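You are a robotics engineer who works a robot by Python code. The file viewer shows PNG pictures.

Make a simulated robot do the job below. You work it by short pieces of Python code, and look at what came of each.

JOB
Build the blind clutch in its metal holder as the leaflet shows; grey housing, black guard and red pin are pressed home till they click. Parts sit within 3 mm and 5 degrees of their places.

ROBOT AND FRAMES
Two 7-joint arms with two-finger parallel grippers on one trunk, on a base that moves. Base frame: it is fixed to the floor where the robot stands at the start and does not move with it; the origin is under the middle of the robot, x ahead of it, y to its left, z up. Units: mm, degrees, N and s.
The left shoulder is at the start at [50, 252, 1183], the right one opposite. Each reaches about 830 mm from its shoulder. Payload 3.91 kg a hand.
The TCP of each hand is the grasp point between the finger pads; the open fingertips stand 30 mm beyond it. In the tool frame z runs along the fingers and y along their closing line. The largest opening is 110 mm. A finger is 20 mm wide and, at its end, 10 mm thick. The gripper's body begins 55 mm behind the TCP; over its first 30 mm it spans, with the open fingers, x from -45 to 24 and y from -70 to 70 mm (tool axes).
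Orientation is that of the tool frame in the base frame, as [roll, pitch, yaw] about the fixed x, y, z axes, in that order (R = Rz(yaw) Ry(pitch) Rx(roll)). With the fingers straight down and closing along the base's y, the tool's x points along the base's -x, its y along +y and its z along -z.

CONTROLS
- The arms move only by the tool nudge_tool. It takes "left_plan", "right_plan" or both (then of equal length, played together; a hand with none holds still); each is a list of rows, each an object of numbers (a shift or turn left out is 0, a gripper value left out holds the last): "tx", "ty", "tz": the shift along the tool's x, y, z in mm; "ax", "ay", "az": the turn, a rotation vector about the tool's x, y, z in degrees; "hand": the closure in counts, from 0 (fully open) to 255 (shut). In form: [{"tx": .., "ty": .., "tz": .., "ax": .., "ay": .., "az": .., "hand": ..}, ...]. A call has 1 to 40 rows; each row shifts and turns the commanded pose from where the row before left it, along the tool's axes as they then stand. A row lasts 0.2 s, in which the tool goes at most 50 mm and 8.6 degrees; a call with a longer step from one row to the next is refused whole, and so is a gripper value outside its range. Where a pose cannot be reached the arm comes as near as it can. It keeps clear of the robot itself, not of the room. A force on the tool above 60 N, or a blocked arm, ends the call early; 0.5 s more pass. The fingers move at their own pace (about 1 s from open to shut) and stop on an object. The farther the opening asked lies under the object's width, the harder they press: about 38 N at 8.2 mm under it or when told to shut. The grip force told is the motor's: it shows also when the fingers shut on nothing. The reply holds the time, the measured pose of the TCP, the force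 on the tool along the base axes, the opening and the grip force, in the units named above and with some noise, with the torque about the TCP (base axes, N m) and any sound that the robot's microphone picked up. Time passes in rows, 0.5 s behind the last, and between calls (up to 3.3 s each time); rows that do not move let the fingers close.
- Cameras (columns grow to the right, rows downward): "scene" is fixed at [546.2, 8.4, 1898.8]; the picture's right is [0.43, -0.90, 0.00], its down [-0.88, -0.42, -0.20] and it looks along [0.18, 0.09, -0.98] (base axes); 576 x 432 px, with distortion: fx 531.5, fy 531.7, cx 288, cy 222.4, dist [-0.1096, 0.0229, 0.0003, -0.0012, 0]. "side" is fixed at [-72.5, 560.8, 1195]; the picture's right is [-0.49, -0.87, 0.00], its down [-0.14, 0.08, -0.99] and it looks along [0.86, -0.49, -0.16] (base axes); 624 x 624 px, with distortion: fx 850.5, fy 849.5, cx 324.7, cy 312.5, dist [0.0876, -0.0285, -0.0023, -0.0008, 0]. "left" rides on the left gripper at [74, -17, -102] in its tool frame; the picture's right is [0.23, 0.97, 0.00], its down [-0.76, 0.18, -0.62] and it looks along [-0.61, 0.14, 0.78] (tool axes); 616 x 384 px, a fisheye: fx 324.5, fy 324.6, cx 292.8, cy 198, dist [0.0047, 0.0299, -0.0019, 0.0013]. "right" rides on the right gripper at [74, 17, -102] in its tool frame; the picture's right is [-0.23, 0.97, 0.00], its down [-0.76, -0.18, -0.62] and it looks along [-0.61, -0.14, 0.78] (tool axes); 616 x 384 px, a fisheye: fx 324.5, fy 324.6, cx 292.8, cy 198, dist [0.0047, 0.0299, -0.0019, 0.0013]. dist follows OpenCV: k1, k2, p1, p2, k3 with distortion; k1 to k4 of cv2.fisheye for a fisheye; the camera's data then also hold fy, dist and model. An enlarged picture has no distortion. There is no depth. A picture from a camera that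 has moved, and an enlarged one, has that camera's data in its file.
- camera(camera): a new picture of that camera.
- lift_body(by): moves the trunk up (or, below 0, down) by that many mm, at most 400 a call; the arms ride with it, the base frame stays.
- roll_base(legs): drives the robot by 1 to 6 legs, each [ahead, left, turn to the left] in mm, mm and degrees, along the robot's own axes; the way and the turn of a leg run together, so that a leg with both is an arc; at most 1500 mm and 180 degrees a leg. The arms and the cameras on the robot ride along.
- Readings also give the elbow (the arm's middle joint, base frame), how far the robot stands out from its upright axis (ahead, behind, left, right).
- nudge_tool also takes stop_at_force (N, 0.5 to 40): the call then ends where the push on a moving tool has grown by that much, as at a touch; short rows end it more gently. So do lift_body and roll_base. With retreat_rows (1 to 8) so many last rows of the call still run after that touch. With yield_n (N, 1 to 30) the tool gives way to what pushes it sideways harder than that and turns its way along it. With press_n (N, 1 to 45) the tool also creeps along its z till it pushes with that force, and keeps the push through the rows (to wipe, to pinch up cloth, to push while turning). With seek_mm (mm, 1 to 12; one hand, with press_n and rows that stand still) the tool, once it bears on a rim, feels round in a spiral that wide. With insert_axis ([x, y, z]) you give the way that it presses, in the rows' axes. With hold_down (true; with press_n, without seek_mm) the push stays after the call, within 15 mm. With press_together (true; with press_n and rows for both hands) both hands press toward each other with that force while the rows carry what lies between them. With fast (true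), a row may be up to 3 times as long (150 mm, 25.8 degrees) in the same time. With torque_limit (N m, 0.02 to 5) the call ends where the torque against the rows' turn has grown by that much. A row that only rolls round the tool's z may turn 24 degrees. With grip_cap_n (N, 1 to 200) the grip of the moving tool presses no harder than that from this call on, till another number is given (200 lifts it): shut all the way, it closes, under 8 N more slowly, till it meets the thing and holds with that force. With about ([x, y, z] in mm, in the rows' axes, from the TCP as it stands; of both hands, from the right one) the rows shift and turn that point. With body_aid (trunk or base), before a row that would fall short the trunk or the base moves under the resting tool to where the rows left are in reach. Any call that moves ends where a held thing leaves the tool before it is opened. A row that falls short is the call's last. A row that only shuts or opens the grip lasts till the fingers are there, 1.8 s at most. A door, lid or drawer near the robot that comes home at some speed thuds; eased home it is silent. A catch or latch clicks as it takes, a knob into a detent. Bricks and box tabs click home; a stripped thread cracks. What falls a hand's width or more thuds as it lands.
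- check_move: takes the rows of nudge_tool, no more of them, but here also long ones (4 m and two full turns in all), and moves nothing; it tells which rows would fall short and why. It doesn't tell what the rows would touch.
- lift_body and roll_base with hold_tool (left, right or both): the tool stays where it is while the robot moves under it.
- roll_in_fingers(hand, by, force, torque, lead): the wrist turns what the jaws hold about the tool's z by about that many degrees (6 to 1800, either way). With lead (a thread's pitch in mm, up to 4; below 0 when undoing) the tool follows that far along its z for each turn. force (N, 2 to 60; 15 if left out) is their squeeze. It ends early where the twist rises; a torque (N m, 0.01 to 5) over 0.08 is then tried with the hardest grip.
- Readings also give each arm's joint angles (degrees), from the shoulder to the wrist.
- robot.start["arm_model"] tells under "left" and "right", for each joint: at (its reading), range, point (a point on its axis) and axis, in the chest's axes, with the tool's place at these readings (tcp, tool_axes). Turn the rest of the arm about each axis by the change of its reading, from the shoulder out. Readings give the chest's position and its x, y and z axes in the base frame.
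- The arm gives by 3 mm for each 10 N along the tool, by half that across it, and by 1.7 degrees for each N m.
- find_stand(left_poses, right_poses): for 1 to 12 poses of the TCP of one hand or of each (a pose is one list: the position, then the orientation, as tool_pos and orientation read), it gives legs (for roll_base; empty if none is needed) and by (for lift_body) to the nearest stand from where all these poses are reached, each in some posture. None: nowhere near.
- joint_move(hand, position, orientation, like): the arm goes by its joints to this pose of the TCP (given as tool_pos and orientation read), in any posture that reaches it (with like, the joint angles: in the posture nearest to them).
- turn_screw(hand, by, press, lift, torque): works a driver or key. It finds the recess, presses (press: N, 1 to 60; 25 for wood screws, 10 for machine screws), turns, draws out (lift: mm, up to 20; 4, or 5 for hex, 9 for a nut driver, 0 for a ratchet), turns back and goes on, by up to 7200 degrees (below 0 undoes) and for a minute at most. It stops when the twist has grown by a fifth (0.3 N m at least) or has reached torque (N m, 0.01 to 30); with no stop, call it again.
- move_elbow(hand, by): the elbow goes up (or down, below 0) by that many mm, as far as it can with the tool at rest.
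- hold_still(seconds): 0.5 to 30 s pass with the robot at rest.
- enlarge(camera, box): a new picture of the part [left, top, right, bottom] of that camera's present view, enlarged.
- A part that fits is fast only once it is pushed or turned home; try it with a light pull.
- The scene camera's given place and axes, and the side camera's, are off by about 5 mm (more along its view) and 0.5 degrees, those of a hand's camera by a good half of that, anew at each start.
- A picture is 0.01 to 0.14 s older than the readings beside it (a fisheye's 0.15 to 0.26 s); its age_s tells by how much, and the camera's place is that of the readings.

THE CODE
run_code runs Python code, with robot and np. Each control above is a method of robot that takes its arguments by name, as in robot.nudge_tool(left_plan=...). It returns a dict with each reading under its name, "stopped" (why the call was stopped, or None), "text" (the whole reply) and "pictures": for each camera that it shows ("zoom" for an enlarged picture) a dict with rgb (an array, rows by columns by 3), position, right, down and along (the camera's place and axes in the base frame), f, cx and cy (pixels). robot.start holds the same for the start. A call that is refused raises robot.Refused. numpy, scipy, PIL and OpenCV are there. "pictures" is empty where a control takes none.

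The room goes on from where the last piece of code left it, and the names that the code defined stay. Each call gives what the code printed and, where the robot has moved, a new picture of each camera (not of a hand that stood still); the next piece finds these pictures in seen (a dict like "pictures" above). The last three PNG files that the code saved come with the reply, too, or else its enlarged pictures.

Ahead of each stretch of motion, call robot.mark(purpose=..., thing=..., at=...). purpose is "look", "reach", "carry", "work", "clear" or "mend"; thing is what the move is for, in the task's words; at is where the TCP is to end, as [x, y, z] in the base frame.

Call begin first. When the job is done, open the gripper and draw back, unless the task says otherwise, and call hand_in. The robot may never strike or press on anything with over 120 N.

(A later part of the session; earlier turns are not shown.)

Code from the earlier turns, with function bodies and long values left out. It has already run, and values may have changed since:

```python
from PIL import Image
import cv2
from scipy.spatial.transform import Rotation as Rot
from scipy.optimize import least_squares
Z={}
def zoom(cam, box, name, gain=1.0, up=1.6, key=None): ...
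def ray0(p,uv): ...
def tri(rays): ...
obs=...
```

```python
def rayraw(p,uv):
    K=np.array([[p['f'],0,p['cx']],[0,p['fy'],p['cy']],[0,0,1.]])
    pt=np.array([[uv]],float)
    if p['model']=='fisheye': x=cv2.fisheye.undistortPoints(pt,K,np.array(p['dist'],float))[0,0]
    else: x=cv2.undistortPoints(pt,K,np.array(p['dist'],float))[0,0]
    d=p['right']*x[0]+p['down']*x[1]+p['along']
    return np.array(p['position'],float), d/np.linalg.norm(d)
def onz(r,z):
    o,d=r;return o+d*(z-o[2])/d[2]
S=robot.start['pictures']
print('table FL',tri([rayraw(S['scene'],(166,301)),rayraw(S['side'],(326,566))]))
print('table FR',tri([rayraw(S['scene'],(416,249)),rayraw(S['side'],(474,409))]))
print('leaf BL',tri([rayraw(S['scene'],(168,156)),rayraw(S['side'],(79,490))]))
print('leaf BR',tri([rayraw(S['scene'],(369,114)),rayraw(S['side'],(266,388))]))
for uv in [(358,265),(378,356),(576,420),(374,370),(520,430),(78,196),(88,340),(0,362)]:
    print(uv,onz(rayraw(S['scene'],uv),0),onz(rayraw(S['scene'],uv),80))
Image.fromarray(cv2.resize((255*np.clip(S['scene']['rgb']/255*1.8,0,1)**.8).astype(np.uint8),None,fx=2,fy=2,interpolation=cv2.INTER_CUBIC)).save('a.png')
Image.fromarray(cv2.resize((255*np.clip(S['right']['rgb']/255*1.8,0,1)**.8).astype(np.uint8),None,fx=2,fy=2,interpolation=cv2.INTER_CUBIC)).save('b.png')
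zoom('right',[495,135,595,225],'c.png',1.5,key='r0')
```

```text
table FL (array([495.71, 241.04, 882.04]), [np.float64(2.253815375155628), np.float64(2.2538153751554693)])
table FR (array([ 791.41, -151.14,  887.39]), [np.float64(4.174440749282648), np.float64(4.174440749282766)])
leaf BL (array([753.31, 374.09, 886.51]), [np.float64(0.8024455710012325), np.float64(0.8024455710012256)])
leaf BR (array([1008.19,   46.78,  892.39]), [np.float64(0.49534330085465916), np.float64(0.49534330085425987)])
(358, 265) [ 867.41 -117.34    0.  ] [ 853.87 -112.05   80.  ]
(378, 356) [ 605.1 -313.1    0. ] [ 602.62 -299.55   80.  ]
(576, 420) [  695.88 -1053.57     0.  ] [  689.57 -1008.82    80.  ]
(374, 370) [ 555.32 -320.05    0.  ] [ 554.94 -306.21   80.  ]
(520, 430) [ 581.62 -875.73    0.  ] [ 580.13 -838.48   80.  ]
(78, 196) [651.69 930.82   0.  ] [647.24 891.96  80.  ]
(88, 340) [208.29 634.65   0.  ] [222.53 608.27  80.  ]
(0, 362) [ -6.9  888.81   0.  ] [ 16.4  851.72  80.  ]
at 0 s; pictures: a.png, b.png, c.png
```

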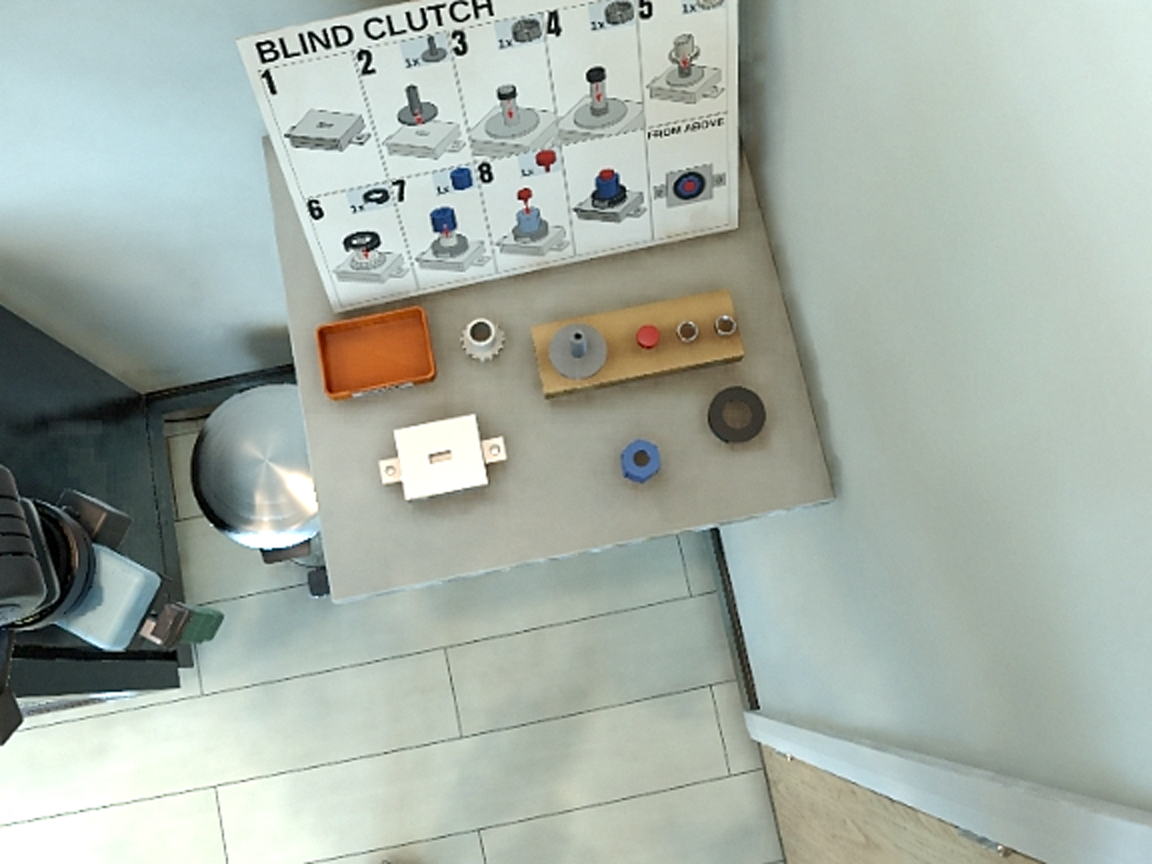

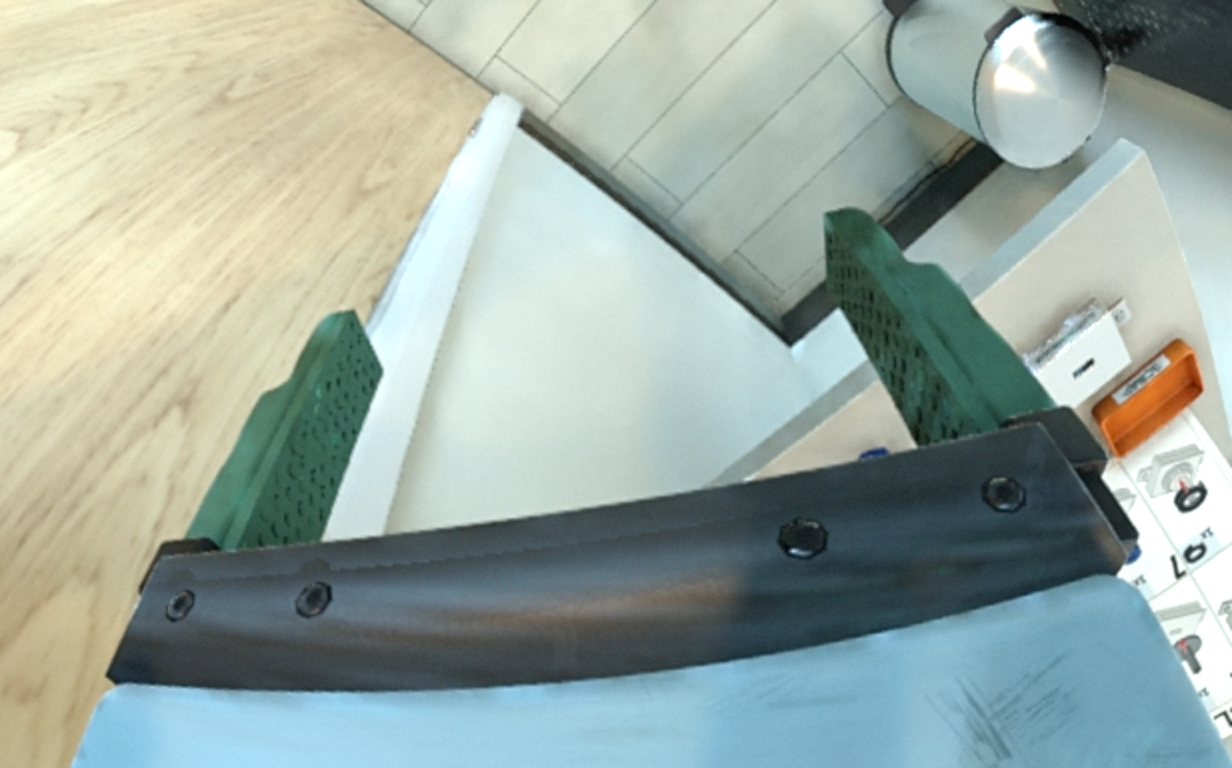

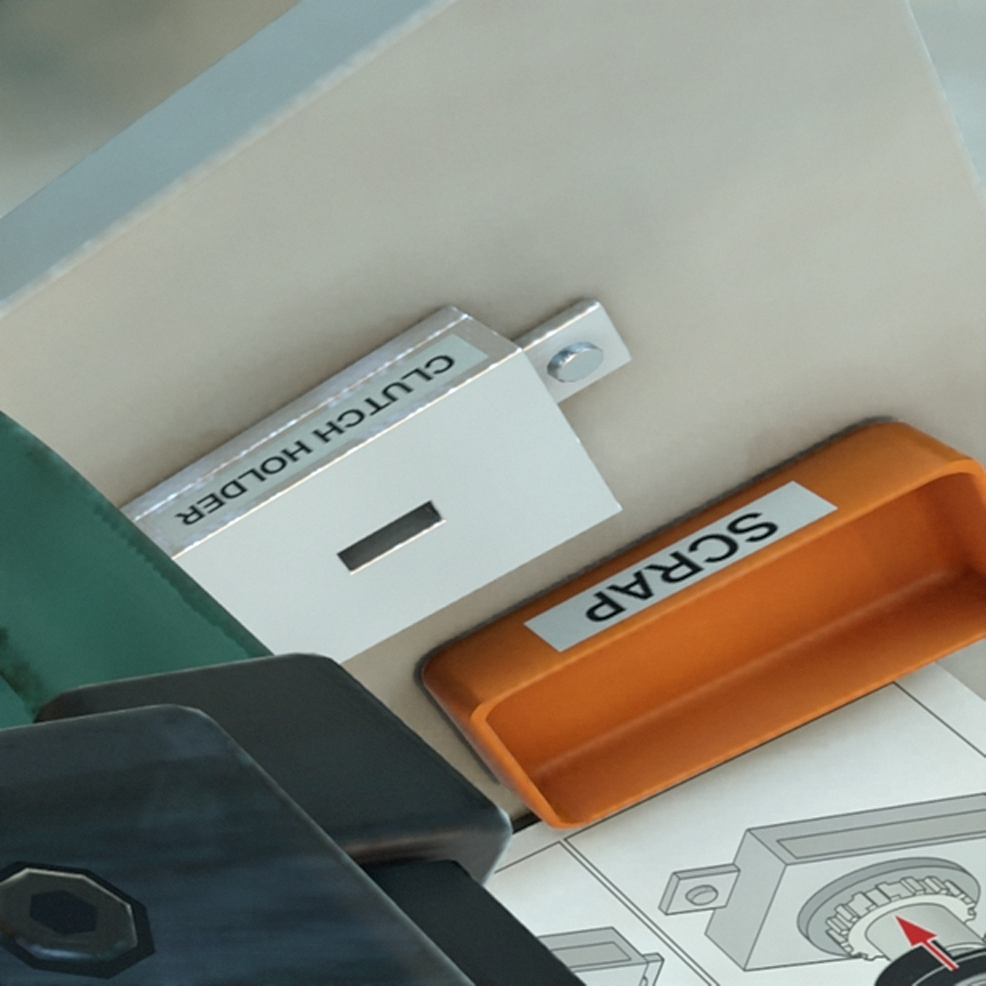

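```python
for k,uv in {'hFL':(626,213),'hFR':(343,341),'hBL':(781,449),'hBR':(514,557),'slFL':(594,365),'slFR':(520,396),'slBL':(614,398),'slBR':(541,427),'spr':(603,808),'bFL':(307,665),'bBL':(458,836)}.items(): obs[k].append(('l0',uv))
for k,uv in {'hFL':(521,348),'hBL':(622,510),'slFL':(431,500),'slFR':(336,556),'slBL':(444,520),'slBR':(350,574)}.items(): obs[k].append(('r0',uv))
cams=['scene','side','left','right']
sig={'scene':(4,4,6,.4),'side':(4,4,6,.4),'left':(2.2,2.2,3,.25),'right':(2.2,2.2,3,.25)}
CORR={c:np.zeros(6) for c in cams}
def campose(p,corr=None):
    c=(corr or CORR)[p['cam']]
    R=np.array([p['right'],p['down'],p['along']]).T
    return np.array(p['position'])+R@c[:3], R@Rot.from_rotvec(np.radians(c[3:])).as_matrix()
def proj(p,X,corr=None):
    o,R=campose(p,corr); q=(np.array(X,float)-o)@R
    uv=np.stack([q[...,0]/q[...,2]*p['f']+p['cx'],q[...,1]/q[...,2]*p['f']+p['cy']],-1)
    return (uv+.5)*p['up']-.5
def ray(p,uv,corr=None):
    o,R=campose(p,corr)
    u=(uv[0]+.5)/p['up']-.5; v=(uv[1]+.5)/p['up']-.5
    d=R@np.array([(u-p['cx'])/p['f'],(v-p['cy'])/p['f'],1]);return o,d/np.linalg.norm(d)
names=list(obs)
X0=np.array([tri([ray0(Z[a],b) for a,b in obs[k]])[0] for k in names])
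def res(x):
    corr={c:x[6*i:6*i+6] for i,c in enumerate(cams)};X=dict(zip(names,x[24:].reshape(-1,3)));r=[]
    for c in cams: s=sig[c]; r+=list(corr[c]/np.array([s[0],s[1],s[2],s[3],s[3],s[3]]))
    for k in names:
        for a,b in obs[k]: r+=list((proj(Z[a],X[k],corr)-b)/2.)
    hz=[X[k][2] for k in names if k[0]=='h' or k[:2]=='sl']; r+=list((np.array(hz)-np.mean(hz))/.15)
    hz=[X[k][2] for k in ['bFL','bBL','bFR']]; r+=list((np.array(hz)-np.mean(hz))/.15)
    return np.array(r)
sol=least_squares(res,np.r_[np.zeros(24),X0.ravel()],loss='soft_l1')
CORR={c:sol.x[6*i:6*i+6] for i,c in enumerate(cams)};P=dict(zip(names,sol.x[24:].reshape(-1,3)))
print(CORR,sol.cost)
for k in P: print(k,P[k])
for a,b in [('hFL','hFR'),('hBL','hBR'),('hFL','hBL'),('hFR','hBR'),('bFL','bFR'),('bFL','bBL'),('slFL','slFR'),('slFL','slBL')]:
    d=P[b]-P[a];print(a,b,np.linalg.norm(d),np.degrees(np.arctan2(d[1],d[0])))
tl=np.array(robot.start['left_tool_pos'])
print(proj(Z['f1'],tl+[-10,55,-30]),proj(Z['f2'],tl+[10,-55,-30]),proj(Z['f2'],tl+[-10,-55,-30]))
for yaw in (180,217):
    poses=[[*P[k][:2],z,180,0,yaw] for k,z in [('post',960),('post',1040),('sp2',940),('sp2',1020),('guard',915),('blue',925),('spr',930),('slFL',935),('slFL',1040)]]
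    poses=[[float(a) for a in q] for q in poses]
    print(yaw,'R',robot.find_stand(right_poses=poses)['text']);print(yaw,'L',robot.find_stand(left_poses=poses)['text'])
```

```text
{'scene': array([-0.89,  0.55, -1.24, -0.2 , -0.04, -0.06]), 'side': array([ 1.03,  0.27,  1.68, -0.17, -0.19,  0.04]), 'left': array([ 0.52,  0.14, -0.77,  0.04, -0.03,  0.22]), 'right': array([-0.13,  0.19,  1.38, -0.01, -0.04, -0.02])} 7.847575190013997
hFL [609.29 219.24 903.57]
hFR [657.08 156.22 903.56]
hBL [664.37 260.96 903.55]
hBR [712.11 198.08 903.58]
slFL [650.43 214.31 903.6 ]
slFR [663.62 197.26 903.58]
slBL [658.15 219.84 903.56]
slBR [671.26 202.9  903.55]
post [810.81 134.74 957.54]
spr [786.45 227.56 912.86]
bFL [759.02 145.49 905.39]
bBL [814.09 187.07 905.44]
bFR [879.08 -12.72 905.43]
red [852.11  79.54 916.46]
sp1 [873.3   47.32 915.85]
sp2 [894.69  16.03 915.2 ]
blue [740.14  34.81 914.82]
guard [824.46 -30.96 894.36]
hFL hFR 79.09236408694225 -52.83049445613051
hBL hBR 78.94774428131934 -52.790727140278435
hFL hBL 69.08968010576113 37.1404237693884
hFR hBR 69.14455488408719 37.26030270914809
bFL bFR 198.60635488520234 -52.807777600811946
bFL bBL 69.00533769335996 37.05996649710532
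slFL slFR 21.556647285457395 -52.27181648311828
slFL slBL 9.503576730367616 35.58852108798018
[576.85 909.68] [299.82 895.24] [478.18 898.33]
180 R legs: [[300.0, 150.0, 0.0], [0.0, 0.0, 15.0]]
by: 0.0
180 L legs: [[300.0, -150.0, 0.0], [0.0, 0.0, -15.0]]
by: 0.0
217 R legs: [[300.0, 150.0, 0.0], [0.0, 0.0, 15.0]]
by: 0.0
217 L legs: [[300.0, -150.0, 0.0], [0.0, 0.0, -15.0]]
by: 0.0
at 0 s; pictures: scene, side
```

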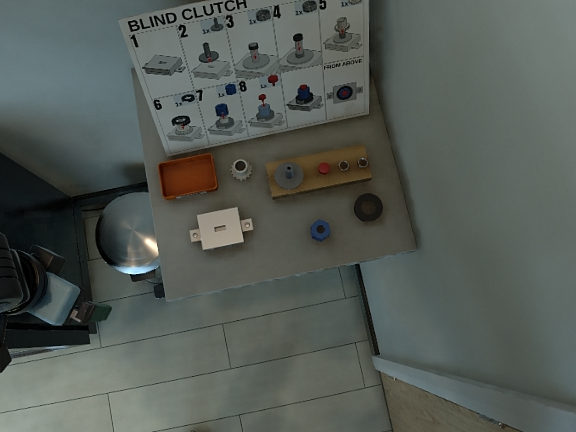

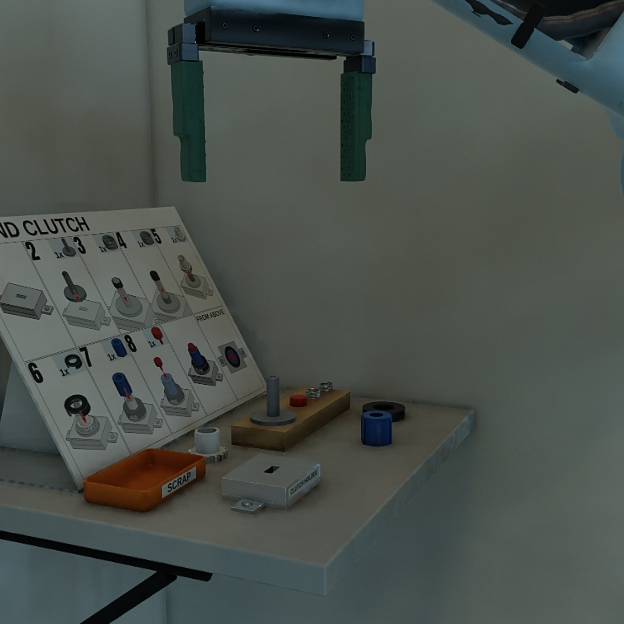

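```python
TH=37.2; U=np.array([np.cos(np.radians(TH)),np.sin(np.radians(TH)),0]);V=np.array([-U[1],U[0],0]);W=np.array([0,0,1.])
def uv(x): return np.array([np.dot(x,U),np.dot(x,V),x[2]])
for k in P: print(k,uv(P[k]))
def rayrawc(p,cam,px):
    o,d=rayraw(p,px);R=np.array([p['right'],p['down'],p['along']]).T;c=CORR[cam]
    return o+R@c[:3], R@Rot.from_rotvec(np.radians(c[3:])).as_matrix()@R.T@d
print('doorframe foot',uv(onz(rayrawc(S['right'],'right',(259,58)),0)),uv(onz(rayrawc(S['right'],'right',(250,47)),0)),'corner',uv(onz(rayrawc(S['right'],'right',(390,161)),0)))
for px in [(355,268),(373,354),(372,360)]: print('skirt',uv(onz(rayrawc(S['scene'],'scene',px),0)))
for px in [(416,249),(372,80),(166,301),(168,156),(369,114)]: print('table',uv(onz(rayrawc(S['scene'],'scene',px),883.5)))
for px in [(160,291),(89,343),(143,278)]: print('floor',uv(onz(rayrawc(S['scene'],'scene',px),0)))
o,d=rayrawc(S['side'],'side',(174,206));t=(-565-o@V)/(d@V);print('leaf top',uv(o+d*t))
AM=robot.start['arm_model']
def fk(side,q):
    m=AM[side];R=np.eye(3);t=np.zeros(3);pts=[]
    for i in range(7):
        p=np.array(m['point'][i]);a=np.array(m['axis'][i]);a=a/np.linalg.norm(a)
        pts.append(R@p+t)
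        Ri=Rot.from_rotvec(a*np.radians(q[i]-m['at'][i])).as_matrix()
        t=t+R@(p-Ri@p);R=R@Ri
    return R@np.array(m['tcp'])+t, R@np.array(m['tool_axes']).T, np.array(pts)
C0=np.array(robot.start['chest position']);CA=np.array(robot.start['chest axes']).T
def chest(x,y,h,dz=0):
    Rz=Rot.from_euler('z',h,degrees=True).as_matrix();return Rz@C0+[x,y,dz],Rz@CA
def Rof(e): return Rot.from_euler('xyz',e,degrees=True).as_matrix()
def ik(side,ch,pos,R,q0):
    c,A=ch;pl=A.T@(np.array(pos)-c);Rl=A.T@R;rg=np.array(AM[side]['range'])
    def f(q):
        p,Rr,_=fk(side,q);return np.r_[p-pl,200*Rot.from_matrix(Rr@Rl.T).as_rotvec(),0.02*(q-q0)]
    s=least_squares(f,np.clip(q0,rg[:,0]+.01,rg[:,1]-.01),bounds=(rg[:,0],rg[:,1]))
    return s.x,np.linalg.norm(s.fun[:6]),(A@fk(side,s.x)[2].T).T+c
q0=np.array(robot.start['right_joint angles'])
for st in [(300,150,15),(270,170,25),(250,170,30),(280,200,20)]:
    ch=chest(*st);print(st,uv(np.array([st[0],st[1],0])),'L elbow',uv(ch[1]@fk('left',AM['left']['at'])[2][3]+ch[0]),'L tcp',uv(ch[1]@fk('left',AM['left']['at'])[0]+ch[0]),'R elbow',uv(ch[1]@fk('right',q0)[2][3]+ch[0]))
    for yaw in (127,170,217):
      for k,z in [('post',960),('sp2',938),('guard',915),('spr',925),('slFL',935),('slFL',1040)]:
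        q,e,pts=ik('right',ch,[*P[k][:2],z],Rof([180,0,yaw]),q0);print('  ',yaw,k,q.round(0),round(e,1),uv(pts[3]).round(0))
```

```text
hFL [ 617.87 -193.74  903.57]
hFR [ 617.83 -272.83  903.56]
hBL [ 686.96 -193.81  903.55]
hBR [ 686.97 -272.76  903.58]
slFL [ 647.66 -222.54  903.6 ]
slFR [ 647.85 -244.1   903.58]
slBL [ 657.16 -222.81  903.56]
slBR [ 657.35 -244.22  903.55]
post [ 727.3  -382.89  957.54]
spr [ 764.01 -294.23  912.86]
bFL [ 692.55 -343.02  905.39]
bBL [ 761.55 -343.19  905.44]
bFR [ 692.52 -541.63  905.43]
red [ 726.82 -451.83  916.46]
sp1 [ 724.22 -490.31  915.85]
sp2 [ 722.34 -528.16  915.2 ]
blue [ 610.59 -419.76  914.82]
guard [ 637.99 -523.13  894.36]
doorframe foot [ 294.22 -613.96    0.  ] [ 240.45 -600.06    0.  ] corner [1035.25 -601.44    0.  ]
skirt [ 604.95 -601.59    0.  ]
skirt [ 296.35 -596.81    0.  ]
skirt [ 276.95 -588.77    0.  ]
table [ 539.83 -596.96  883.5 ]
table [ 903.38 -596.35  883.5 ]
table [ 538.37 -104.7   883.5 ]
table [ 823.85 -153.9   883.5 ]
table [ 830.36 -571.94  883.5 ]
floor [663.64 100.17   0.  ]
floor [530.72 381.46   0.  ]
floor [721.81 153.56   0.  ]
leaf top [ 977.12 -565.   1146.75]
(300, 150, 15) [329.65 -61.9    0.  ] L elbow [ 712.94  304.65 1358.26] L tcp [ 867.38   42.14 1219.18] R elbow [ 499.1 -568.1 1193.5]
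   127 post [  93.   33.  -71.  101. -104.  101.  -47.] 0.0 [ 484. -566. 1098.]
   127 sp2 [  92.   45.  -71.   91. -104.   95.  -70.] 0.0 [ 425. -607. 1108.]
   127 guard [  86.   58.  -71.  109. -104.   91.  -64.] 0.0 [ 349. -632. 1106.]
   127 spr [  91.   18.  -75.   92. -109.   99.  -42.] 0.0 [ 538. -501. 1078.]
   127 slFL [  85.   18.  -75.  118. -110.  107.  -19.] 0.0 [ 526. -494. 1045.]
   127 slFL [102.  17. -72. 118. -91. 108. -12.] 0.0 [ 554. -502. 1138.]
   170 post [  95.   33.  -74.  101. -102.   99.  -90.] 0.0 [ 485. -569. 1109.]
   170 sp2 [  94.   46.  -73.   91. -102.   94. -112.] 0.0 [ 425. -609. 1115.]
   170 guard [  88.   59.  -74.  109. -103.   90. -106.] 0.0 [ 350. -634. 1112.]
   170 spr [  94.   19.  -79.   92. -106.   96.  -84.] 0.0 [ 540. -505. 1092.]
   170 slFL [  90.   19.  -79.  118. -107.  103.  -60.] 0.0 [ 532. -503. 1067.]
   170 slFL [102.  17. -72. 118. -91. 107. -55.] 0.0 [ 554. -503. 1140.]
   217 post [  97.   34.  -77.  101. -101.   97. -136.] 0.0 [ 485. -571. 1117.]
   217 sp2 [  96.   46.  -76.   91. -101.   92. -159.] 0.0 [ 425. -610. 1121.]
   217 guard [  90.   59.  -76.  109. -102.   89. -153.] 0.0 [ 351. -635. 1118.]
   217 spr [  97.   19.  -82.   92. -104.   93. -131.] 0.0 [ 542. -508. 1104.]
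   217 slFL [  93.   19.  -83.  118. -105.   99. -106.] 0.0 [ 536. -507. 1086.]
   217 slFL [ 103.   17.  -73.  118.  -91.  107. -102.] 0.0 [ 554. -503. 1141.]
(270, 170, 25) [317.84 -27.83   0.  ] L elbow [ 631.66  399.71 1358.26] L tcp [ 829.34  168.   1219.18] R elbow [ 572.62 -496.92 1193.5 ]
   127 post [  90.   50.  -68.  108. -102.   99.  -48.] 0.0 [ 481. -565. 1109.]
   127 sp2 [  90.   62.  -70.   95. -100.   91.  -72.] 0.0 [ 421. -596. 1127.]
   127 guard [ 87.  76. -75. 112. -99.  83. -67.] 0.0 [ 346. -616. 1146.]
   127 spr [  88.   35.  -71.  101. -108.   98.  -41.] 0.0 [ 542. -506. 1079.]
   127 slFL [  82.   34.  -70.  126. -108.  106.  -17.] 0.0 [ 533. -499. 1051.]
   127 slFL [101.  34. -69. 127. -89. 107. -11.] 0.0 [ 562. -505. 1139.]
   170 post [  92.   51.  -71.  108. -101.   97.  -91.] 0.0 [ 481. -566. 1116.]
   170 sp2 [  91.   62.  -72.   95.  -99.   91. -114.] 0.0 [ 421. -597. 1130.]
   170 guard [  87.   76.  -76.  112.  -99.   83. -110.] 0.0 [ 346. -616. 1147.]
   170 spr [  91.   36.  -75.  101. -106.   96.  -83.] 0.0 [ 544. -509. 1092.]
   170 slFL [  87.   35.  -75.  126. -106.  102.  -59.] 0.0 [ 538. -506. 1070.]
   170 slFL [100.  34. -69. 127. -89. 107. -54.] 0.0 [ 562. -504. 1137.]
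   217 post [  94.   51.  -73.  108. -100.   96. -137.] 0.0 [ 482. -568. 1122.]
   217 sp2 [  92.   63.  -73.   95.  -99.   90. -161.] 0.0 [ 422. -597. 1133.]
   217 guard [  88.   76.  -77.  112.  -99.   83. -157.] 0.0 [ 347. -616. 1148.]
   217 spr [  94.   36.  -78.  101. -104.   94. -129.] 0.0 [ 546. -512. 1103.]
   217 slFL [  91.   36.  -79.  126. -105.   99. -105.] 0.0 [ 541. -510. 1086.]
   217 slFL [ 100.   34.  -69.  127.  -89.  108. -101.] 0.0 [ 562. -504. 1136.]
(250, 170, 30) [301.91 -15.74   0.  ] L elbow [ 577.28  437.52 1358.26] L tcp [ 794.39  223.93 1219.18] R elbow [ 596.61 -460.84 1193.5 ]
   127 post [  90.   58.  -68.  109. -100.   97.  -49.] 0.0 [ 477. -561. 1120.]
   127 sp2 [ 89.  69. -71.  94. -98.  89. -73.] 0.0 [ 420. -588. 1139.]
   127 guard [ 88.  83. -78. 111. -97.  80. -69.] 0.0 [ 346. -605. 1162.]
   127 spr [  88.   42.  -69.  102. -107.   97.  -41.] 0.0 [ 540. -504. 1085.]
   127 slFL [  82.   42.  -69.  128. -107.  104.  -17.] 0.0 [ 531. -501. 1061.]
   127 slFL [100.  42. -68. 128. -88. 107. -12.] 0.0 [ 558. -504. 1141.]
   170 post [ 91.  58. -70. 109. -99.  96. -92.] 0.0 [ 477. -562. 1125.]
   170 sp2 [  90.   69.  -72.   94.  -98.   88. -116.] 0.0 [ 420. -589. 1141.]
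   170 guard [  89.   83.  -79.  111.  -97.   80. -112.] 0.0 [ 346. -605. 1162.]
   170 spr [  90.   43.  -73.  102. -105.   95.  -84.] 0.0 [ 541. -507. 1096.]
   170 slFL [  86.   43.  -73.  128. -106.  100.  -59.] 0.0 [ 535. -506. 1077.]
   170 slFL [ 99.  41. -67. 128. -88. 107. -55.] 0.0 [ 558. -503. 1139.]
   217 post [  93.   58.  -72.  109.  -99.   95. -139.] 0.0 [ 477. -563. 1129.]
   217 sp2 [  91.   69.  -73.   94.  -97.   88. -163.] 0.0 [ 420. -589. 1142.]
   217 guard [  89.   83.  -79.  111.  -97.   80. -159.] 0.0 [ 346. -605. 1163.]
   217 spr [  93.   43.  -77.  102. -103.   93. -130.] 0.0 [ 543. -509. 1106.]
   217 slFL [  89.   43.  -77.  128. -104.   98. -105.] 0.0 [ 538. -509. 1091.]
   217 slFL [  99.   41.  -67.  128.  -88.  107. -102.] 0.0 [ 558. -503. 1137.]
(280, 200, 20) [343.95  -9.98   0.  ] L elbow [ 693.83  388.58 1358.26] L tcp [ 870.56  140.52 1219.18] R elbow [ 556.87 -499.49 1193.5 ]
   127 post [  91.   48.  -69.  108. -102.   99.  -51.] 0.0 [ 473. -552. 1107.]
   127 sp2 [  90.   59.  -70.   93. -101.   92.  -75.] 0.0 [ 418. -579. 1122.]
   127 guard [  86.   73.  -74.  110. -100.   85.  -71.] 0.0 [ 340. -596. 1137.]
   127 spr [  89.   33.  -72.  101. -108.   99.  -43.] 0.0 [ 534. -497. 1078.]
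   127 slFL [  83.   33.  -71.  127. -108.  106.  -19.] 0.0 [ 522. -494. 1049.]
   127 slFL [101.  33. -70. 128. -88. 107. -13.] 0.0 [ 551. -501. 1139.]
   170 post [  93.   48.  -71.  108. -101.   98.  -93.] 0.0 [ 473. -554. 1114.]
   170 sp2 [  92.   59.  -72.   93. -100.   91. -118.] 0.0 [ 418. -580. 1126.]
   170 guard [  87.   73.  -75.  110. -100.   85. -113.] 0.0 [ 340. -596. 1139.]
   170 spr [  92.   34.  -76.  101. -106.   96.  -85.] 0.0 [ 536. -501. 1091.]
   170 slFL [  87.   34.  -76.  127. -106.  102.  -61.] 0.0 [ 526. -501. 1069.]
   170 slFL [100.  32. -69. 128. -89. 107. -56.] 0.0 [ 551. -501. 1137.]
   217 post [  95.   49.  -74.  108. -100.   96. -140.] 0.0 [ 473. -555. 1121.]
   217 sp2 [  93.   59.  -74.   93.  -99.   91. -165.] 0.0 [ 418. -580. 1130.]
   217 guard [  88.   73.  -76.  110.  -99.   84. -160.] 0.0 [ 340. -597. 1141.]
   217 spr [  94.   34.  -79.  101. -104.   94. -132.] 0.0 [ 538. -504. 1102.]
   217 slFL [  91.   35.  -80.  127. -105.   99. -107.] 0.0 [ 529. -505. 1085.]
   217 slFL [ 100.   32.  -69.  128.  -89.  108. -103.] 0.0 [ 551. -500. 1135.]
at 0 s; pictures: none, as the robot has not moved
```

```python
ql=np.array(robot.start['left_joint angles'])
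for st in [(183,25,-40),(170,5,-40)]:
    ch=chest(*st);print(st,uv(np.array([st[0],st[1],0])),'R tcp',uv(ch[1]@fk('right',q0)[0]+ch[0]),'L tcp',uv(ch[1]@fk('left',ql)[0]+ch[0]),'R elbow',uv(ch[1]@fk('right',q0)[2][3]+ch[0]))
    for yaw in (127,):
      for k,z in [('post',960),('sp2',938),('sp2',1020),('guard',915),('blue',925),('spr',925),('slFL',935),('slFL',1040)]:
        q,e,pts=ik('left',ch,[*P[k][:2],z],Rof([180,0,yaw]),ql);print('  ',yaw,k,q.round(0),round(e,1),uv(pts[3]).round(0))
for px in [(180,0),(100,0),(0,0),(0,100),(0,200),(0,380)]:
    o,d=rayrawc(S['right'],'right',px);t=(-608-o@V)/(d@V);print(px,uv(o+d*t))
for px in [(390,431),(520,431)]:
    o,d=rayrawc(S['scene'],'scene',px);t=(-608-o@V)/(d@V);print(px,uv(o+d*t))
zoom('scene',[344,188,394,226],'a.png',3,key='sg');zoom('scene',[296,211,346,249],'b.png',2,key='sb');zoom('side',[355,385,415,445],'c.png',4,key='dg')
```

```text
(183, 25, -40) [160.88 -90.73   0.  ] R tcp [ 120.65 -521.34 1139.19] L tcp [ 554.99 -471.75 1219.38] R elbow [-156.58 -519.88 1193.5 ]
   127 post [-32.  99.  44. 107.  92. -79.  10.] 0.0 [ 751.  -81. 1209.]
   127 sp2 [-51. 127.  51.  76. 107. -69.   3.] 0.0 [ 711. -238. 1232.]
   127 sp2 [-42. 126.  52.  77. 109. -78.   3.] 0.0 [ 711. -224. 1263.]
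   127 guard [-51. 130.  50.  89. 102. -64.  19.] 0.0 [ 703. -251. 1235.]
   127 blue [-41. 115.  44. 115.  91. -66.  32.] 0.0 [ 737. -166. 1237.]
   127 spr [-37.  79.  51. 111.  82. -84.   0.] 0.0 [ 736.   11. 1149.]
   127 slFL [-44.  65.  58. 140.  77. -92.  15.] 0.0 [ 701.   82. 1123.]
   127 slFL [ -28.   68.   70.  141.   95. -112.   19.] 0.0 [ 712.   55. 1112.]
(170, 5, -40) [138.43 -98.8    0.  ] R tcp [  98.21 -529.41 1139.19] L tcp [ 532.55 -479.82 1219.38] R elbow [-179.03 -527.95 1193.5 ]
   127 post [-32.  97.  44. 104.  92. -80.   6.] 0.0 [ 728.  -79. 1203.]
   127 sp2 [-51. 125.  50.  74. 108. -69.  -0.] 0.0 [ 692. -238. 1229.]
   127 sp2 [-42. 125.  52.  75. 109. -79.  -0.] 0.0 [ 692. -225. 1260.]
   127 guard [-50. 127.  49.  89. 103. -64.  16.] 0.0 [ 688. -247. 1233.]
   127 blue [-40. 111.  43. 114.  91. -68.  28.] 0.0 [ 720. -156. 1232.]
   127 spr [-38.  78.  53. 108.  82. -85.  -5.] 0.0 [ 711.    8. 1147.]
   127 slFL [-45.  63.  61. 137.  77. -92.   9.] 0.0 [ 670.   85. 1120.]
   127 slFL [ -30.   65.   72.  138.   93. -113.   13.] 0.0 [ 683.   58. 1107.]
(180, 0) [ -86.23 -608.     -7.99]
(100, 0) [-171.75 -608.    440.93]
(0, 0) [-253.92 -608.    710.56]
(0, 100) [ -36.59 -608.    925.29]
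(0, 200) [  68.07 -608.   1048.17]
(0, 380) [ 159.53 -608.   1199.13]
(390, 431) [  11.53 -608.    -77.76]
(520, 431) [ 236.26 -608.   1150.92]
at 0 s; pictures: a.png, b.png, c.png
```

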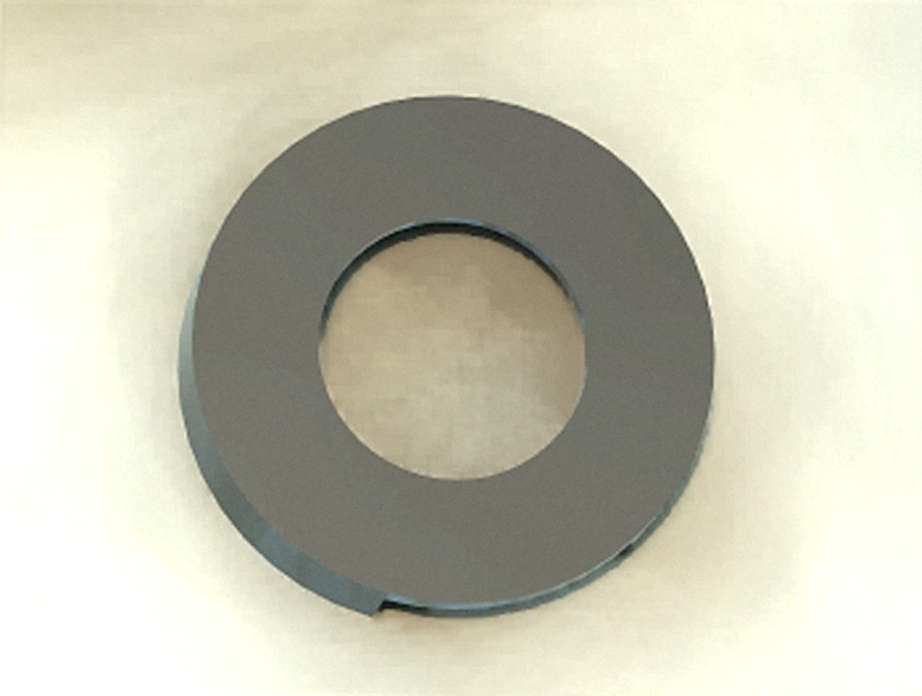

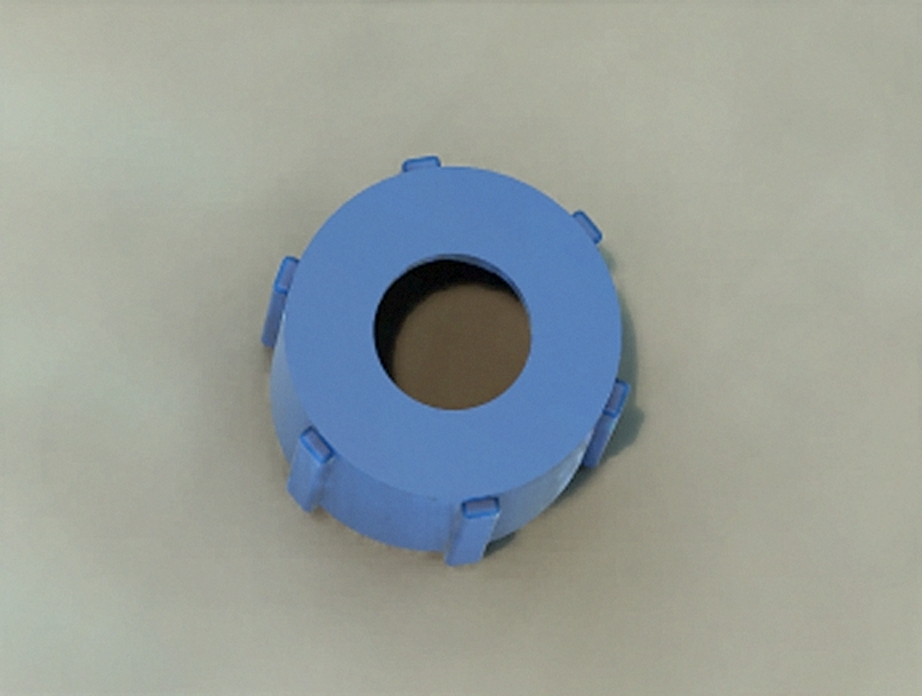

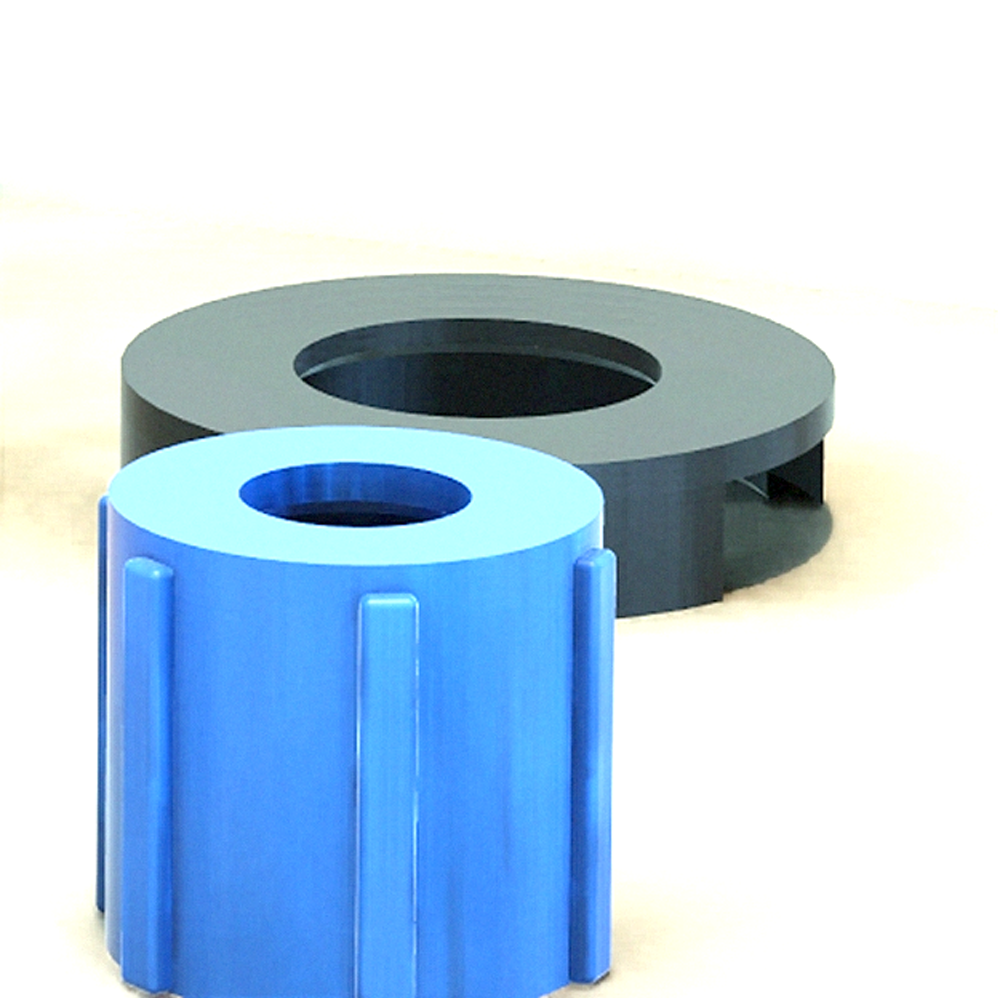

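```python
from scipy.ndimage import map_coordinates, gaussian_filter
def circ(c,r,a=None):
    a=np.radians(np.arange(0,360,4) if a is None else np.array(a,float))
    return np.array(c,float)+r*(np.outer(np.cos(a),U)+np.outer(np.sin(a),V))
def fitc(p,pts,z):
    X=np.array([onz(ray(p,q),z) for q in pts])[:,:2]
    s=least_squares(lambda x:np.linalg.norm(X-x[:2],axis=1)-x[2],[*X.mean(0),10]);return np.r_[s.x[:2],z],s.x[2],np.abs(s.fun).max()
def ang(x,c): d=x-c;return np.degrees(np.arctan2(d@V,d@U)),np.hypot(d@U,d@V)
print('guard out',fitc(Z['sg'],[(193,345),(450,96),(714,355),(455,603)],894.4),'in',fitc(Z['sg'],[(318,348),(452,221),(585,352),(455,480)],894.4))
print('blue out',fitc(Z['sb'],[(284,330),(452,167),(622,335),(453,497)],914.8),'in',fitc(Z['sb'],[(373,331),(452,254),(532,333),(453,410)],914.8))
print('spr out',fitc(Z['s2'],[(118,270),(189,202),(261,271),(190,339)],912.9),'in',fitc(Z['s2'],[(134,270),(189,218),(245,271),(190,324)],912.9))
print('disc',fitc(Z['s2'],[(538,367),(685,226),(833,370),(686,509)],910.4))
cg=fitc(Z['sg'],[(193,345),(450,96),(714,355),(455,603)],894.4)[0]
print('win',ang(onz(ray(Z['sg'],(376,617)),882.4),cg),ang(onz(ray(Z['sg'],(386,599)),892),cg),ang(onz(ray(Z['sg'],(634,545)),892),cg))
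for a in range(150,235,5): print(a,proj(Z['dg'],circ(cg-[0,0,8],28,[a]))[0],proj(Z['dg'],circ(cg-[0,0,8],24,[a]))[0])
print(proj(Z['dg'],cg))
cb=fitc(Z['sb'],[(284,330),(452,167),(622,335),(453,497)],914.8)[0]
for q in [(421,163),(587,226),(616,399),(481,507),(316,445),(285,274)]: print('rib',ang(onz(ray(Z['sb'],q),912.8),cb))
for q in [(94,308),(307,308),(199,410),(297,346),(101,346),(298,269),(102,269)]: print('tooth',ang(onz(ray(Z['s2'],q),890.5),P['spr']))
zoom('scene',[284,78,328,116],'a.png',2,key='lf');zoom('scene',[326,76,368,108],'b.png',2,key='lt');zoom('scene',[164,108,208,144],'c.png',2,key='l6')
```

```text
guard out (array([824.42, -31.03, 894.4 ]), np.float64(27.776330303070797), np.float64(0.00816538577455006)) in (array([824.14, -30.93, 894.4 ]), np.float64(14.212388913630825), np.float64(0.027298466470522698))
blue out (array([740.09,  34.56, 914.8 ]), np.float64(17.383718932974418), np.float64(0.0551734237342032)) in (array([740.03,  34.59, 914.8 ]), np.float64(8.197381073067342), np.float64(0.005865345291509172))
spr out (array([786.42, 227.52, 912.9 ]), np.float64(13.583266784130608), np.float64(0.005698195020702457)) in (array([786.31, 227.48, 912.9 ]), np.float64(10.527154354080842), np.float64(0.02190395381483512))
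disc (array([810.67, 134.63, 910.4 ]), np.float64(27.948845595574337), np.float64(0.04783325840177355))
win (np.float64(153.11607776540112), np.float64(27.812145986960868)) (np.float64(152.54533432264728), np.float64(27.895652023906827)) (np.float64(-149.4553038282738), np.float64(28.25888987454289))
150 [716.24 547.69] [681.73 535.84]
155 [739.28 541.97] [701.46 530.96]
160 [760.24 535.68] [719.43 525.6 ]
165 [778.95 528.87] [735.49 519.79]
170 [795.29 521.6 ] [749.53 513.58]
175 [809.12 513.92] [761.44 507.03]
180 [820.36 505.91] [771.15 500.19]
185 [828.94 497.63] [778.58 493.1 ]
190 [834.8  489.14] [783.69 485.84]
195 [837.92 480.52] [786.45 478.46]
200 [838.28 471.82] [786.86 471.01]
205 [835.91 463.11] [784.93 463.55]
210 [830.84 454.47] [780.67 456.13]
215 [823.13 445.95] [774.15 448.82]
220 [812.85 437.62] [765.41 441.67]
225 [800.09 429.54] [754.55 434.73]
230 [784.96 421.76] [741.64 428.05]
[479.82 367.03]
rib (np.float64(-2.26653680290815), np.float64(18.410165036535275))
rib (np.float64(-62.47184545998725), np.float64(18.231023711991877))
rib (np.float64(-123.29947460192228), np.float64(18.158392260608974))
rib (np.float64(177.20318298305745), np.float64(18.24168684844516))
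rib (np.float64(117.61867705788679), np.float64(18.26336182961266))
rib (np.float64(57.912321830866226), np.float64(18.35782251599171))
tooth (np.float64(80.05293262863236), np.float64(20.49130885502785))
tooth (np.float64(-103.18866478379964), np.float64(20.85969974503482))
tooth (np.float64(169.1070377884337), np.float64(21.11705509595526))
tooth (np.float64(-125.0386909590659), np.float64(20.73124338848181))
tooth (np.float64(101.9359499375953), np.float64(20.680082552745922))
tooth (np.float64(-80.54014472261719), np.float64(20.352169685780503))
tooth (np.float64(57.47803846006697), np.float64(20.447640976833075))
at 0 s; pictures: a.png, b.png, c.png
```

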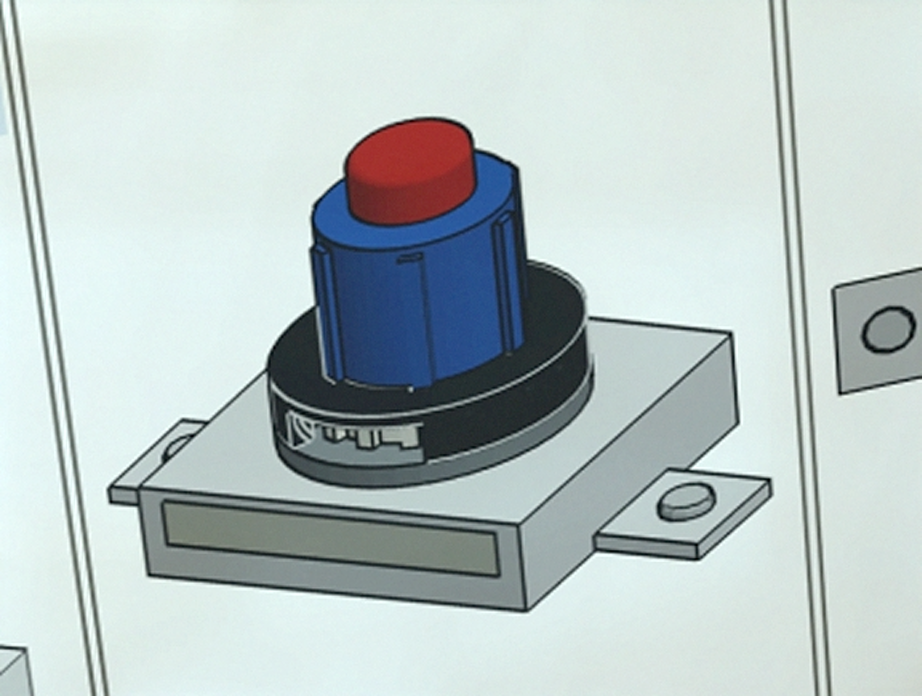

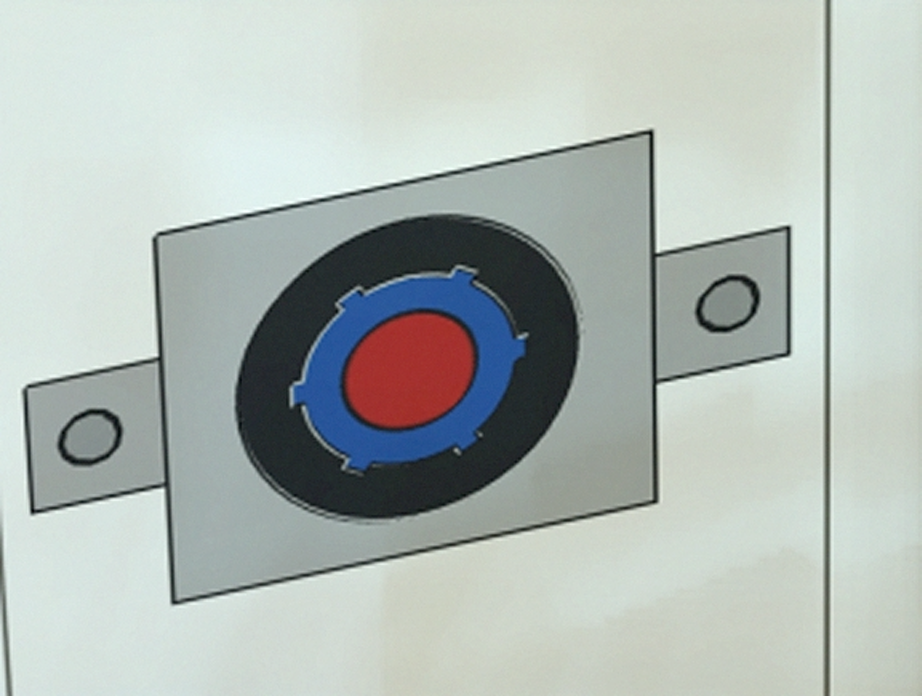

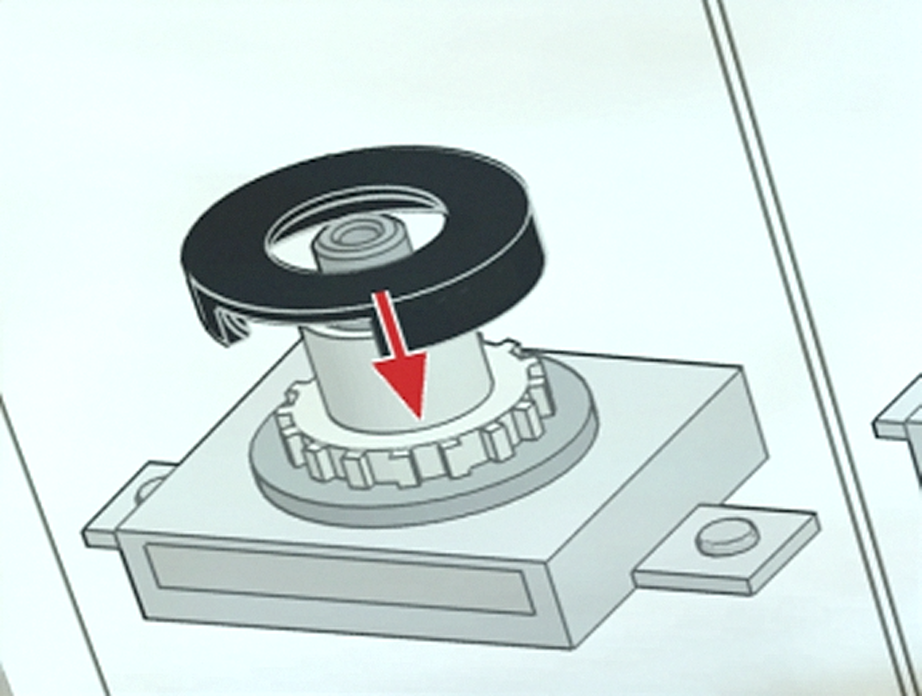

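```python
def fitaff(M,px):
    M=np.c_[np.array(M,float),np.ones(len(M))];px=np.array(px,float)
    A=np.linalg.lstsq(M,px,rcond=None)[0]
    def pr(x,M):
        q=M@x[:8].reshape(4,2);q0=q-450;return 450+q0/(1+q0@x[8:]*1e-4)[:,None]
    s=least_squares(lambda x:(pr(x,M)-px).ravel(),np.r_[A.ravel(),0,0]);print('res',np.abs(s.fun).max())
    return lambda X:pr(s.x,np.c_[np.array(X,float),np.ones(len(X))])
f=fitaff([(-40,-35,0),(40,-35,0),(40,35,0),(-40,-35,-22),(40,-35,-22),(40,35,-22),(60,-12,-18),(60,12,-18),(-60,-12,-18)],[(139,489),(521,523),(732,333),(148,575),(526,611),(738,422),(698,544),(771,479),(108,487)])
def m(a,r,z): a=np.radians(a);return [(-r*np.sin(a),r*np.cos(a),z)]
for a in (140,145,150,155,205,210,215,220): print(a,f(m(a,28,5)))
for z in (50,55,60,65): print(z,f([(0,0,z)]))
f=fitaff([(-40,-35,0),(40,-35,0),(40,35,0),(-40,-35,-22),(40,-35,-22),(40,35,-22),(60,-12,-18),(60,12,-18),(-60,-12,-18)],[(117,530),(545,563),(741,366),(143,617),(572,649),(769,458),(749,578),(816,512),(83,530)])
for a in np.arange(135,271,11.25): print(a,f(m(a,22,5.)))
```

```text
res 3.192092144713456
140 [[274.19 443.6 ]]
145 [[279.45 448.32]]
150 [[285.77 452.63]]
155 [[293.1  456.51]]
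205 [[407.92 466.57]]
210 [[421.75 464.5 ]]
215 [[435.62 461.88]]
220 [[449.44 458.73]]
50 [[406.78 211.09]]
55 [[405.18 190.5 ]]
60 [[403.57 169.85]]
65 [[401.97 149.14]]
res 3.544009097348237
135.0 [[283.29 469.04]]
146.25 [[294.54 477.57]]
157.5 [[310.09 484.38]]
168.75 [[329.4  489.22]]
180.0 [[351.75 491.9 ]]
191.25 [[376.36 492.3 ]]
202.5 [[402.32 490.39]]
213.75 [[428.67 486.23]]
225.0 [[454.39 479.95]]
236.25 [[478.51 471.76]]
247.5 [[500.06 461.97]]
258.75 [[518.17 450.94]]
270.0 [[532.09 439.11]]
at 0 s; pictures: none, as the robot has not moved
```

```python
robot.mark(purpose='reach',thing='grey housing',at=[667,-92,1218])
r=robot.roll_base(legs=[[111,103.5,-48]]);print(r['text']);LAST=r
for k in ['left_tool_pos','left_elbow','right_tool_pos','right_elbow']: print(k,uv(np.array(r[k])))
```

```text
clock: 3.0
left_tool_pos: [668.5, -105.7, 1217.3]
left_orientation: [179.9, 0.0, 131.0]
left_ft_force: [0.4, 0.0, 0.0]
left_wrist_torque: [0.0, -0.02, -0.01]
left_gripper_width: 109.8
left_grasp_force: 0.1
left_joint angles: [-18.3, 131.3, 60.4, 97.4, 121.8, -96.5, 42.2]
left_elbow: [647.7, 199.7, 1355.0]
right_tool_pos: [308.4, -354.2, 1136.9]
right_orientation: [-179.9, 0.0, 130.9]
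right_ft_force: [-0.3, 0.1, 0.4]
right_wrist_torque: [0.03, 0.01, -0.01]
right_gripper_width: 109.9
right_grasp_force: 0.0
right_joint angles: [110.8, 31.7, -62.4, 112.6, -79.7, 115.2, -97.0]
right_elbow: [63.3, -484.3, 1194.0]
trunk travel left (down, up): [-442.0, 72.0]
robot x, y, heading: [141.7, 44.4, -48.8]
stands out: [511.0, 280.0, 564.0, 478.0]
chest position: [162.0, 20.9, 1191.9]
chest axes: [[0.6075, -0.7022, -0.3713], [0.7562, 0.6543, -0.0002], [0.2431, -0.2807, 0.9285]]
left_tool_pos [ 468.57 -488.37 1217.3 ]
left_elbow [ 636.65 -232.53 1355.  ]
right_tool_pos [  31.5  -468.59 1136.9 ]
right_elbow [-242.39 -424.03 1194.  ]
at 3 s; pictures: scene, right, left, side
```

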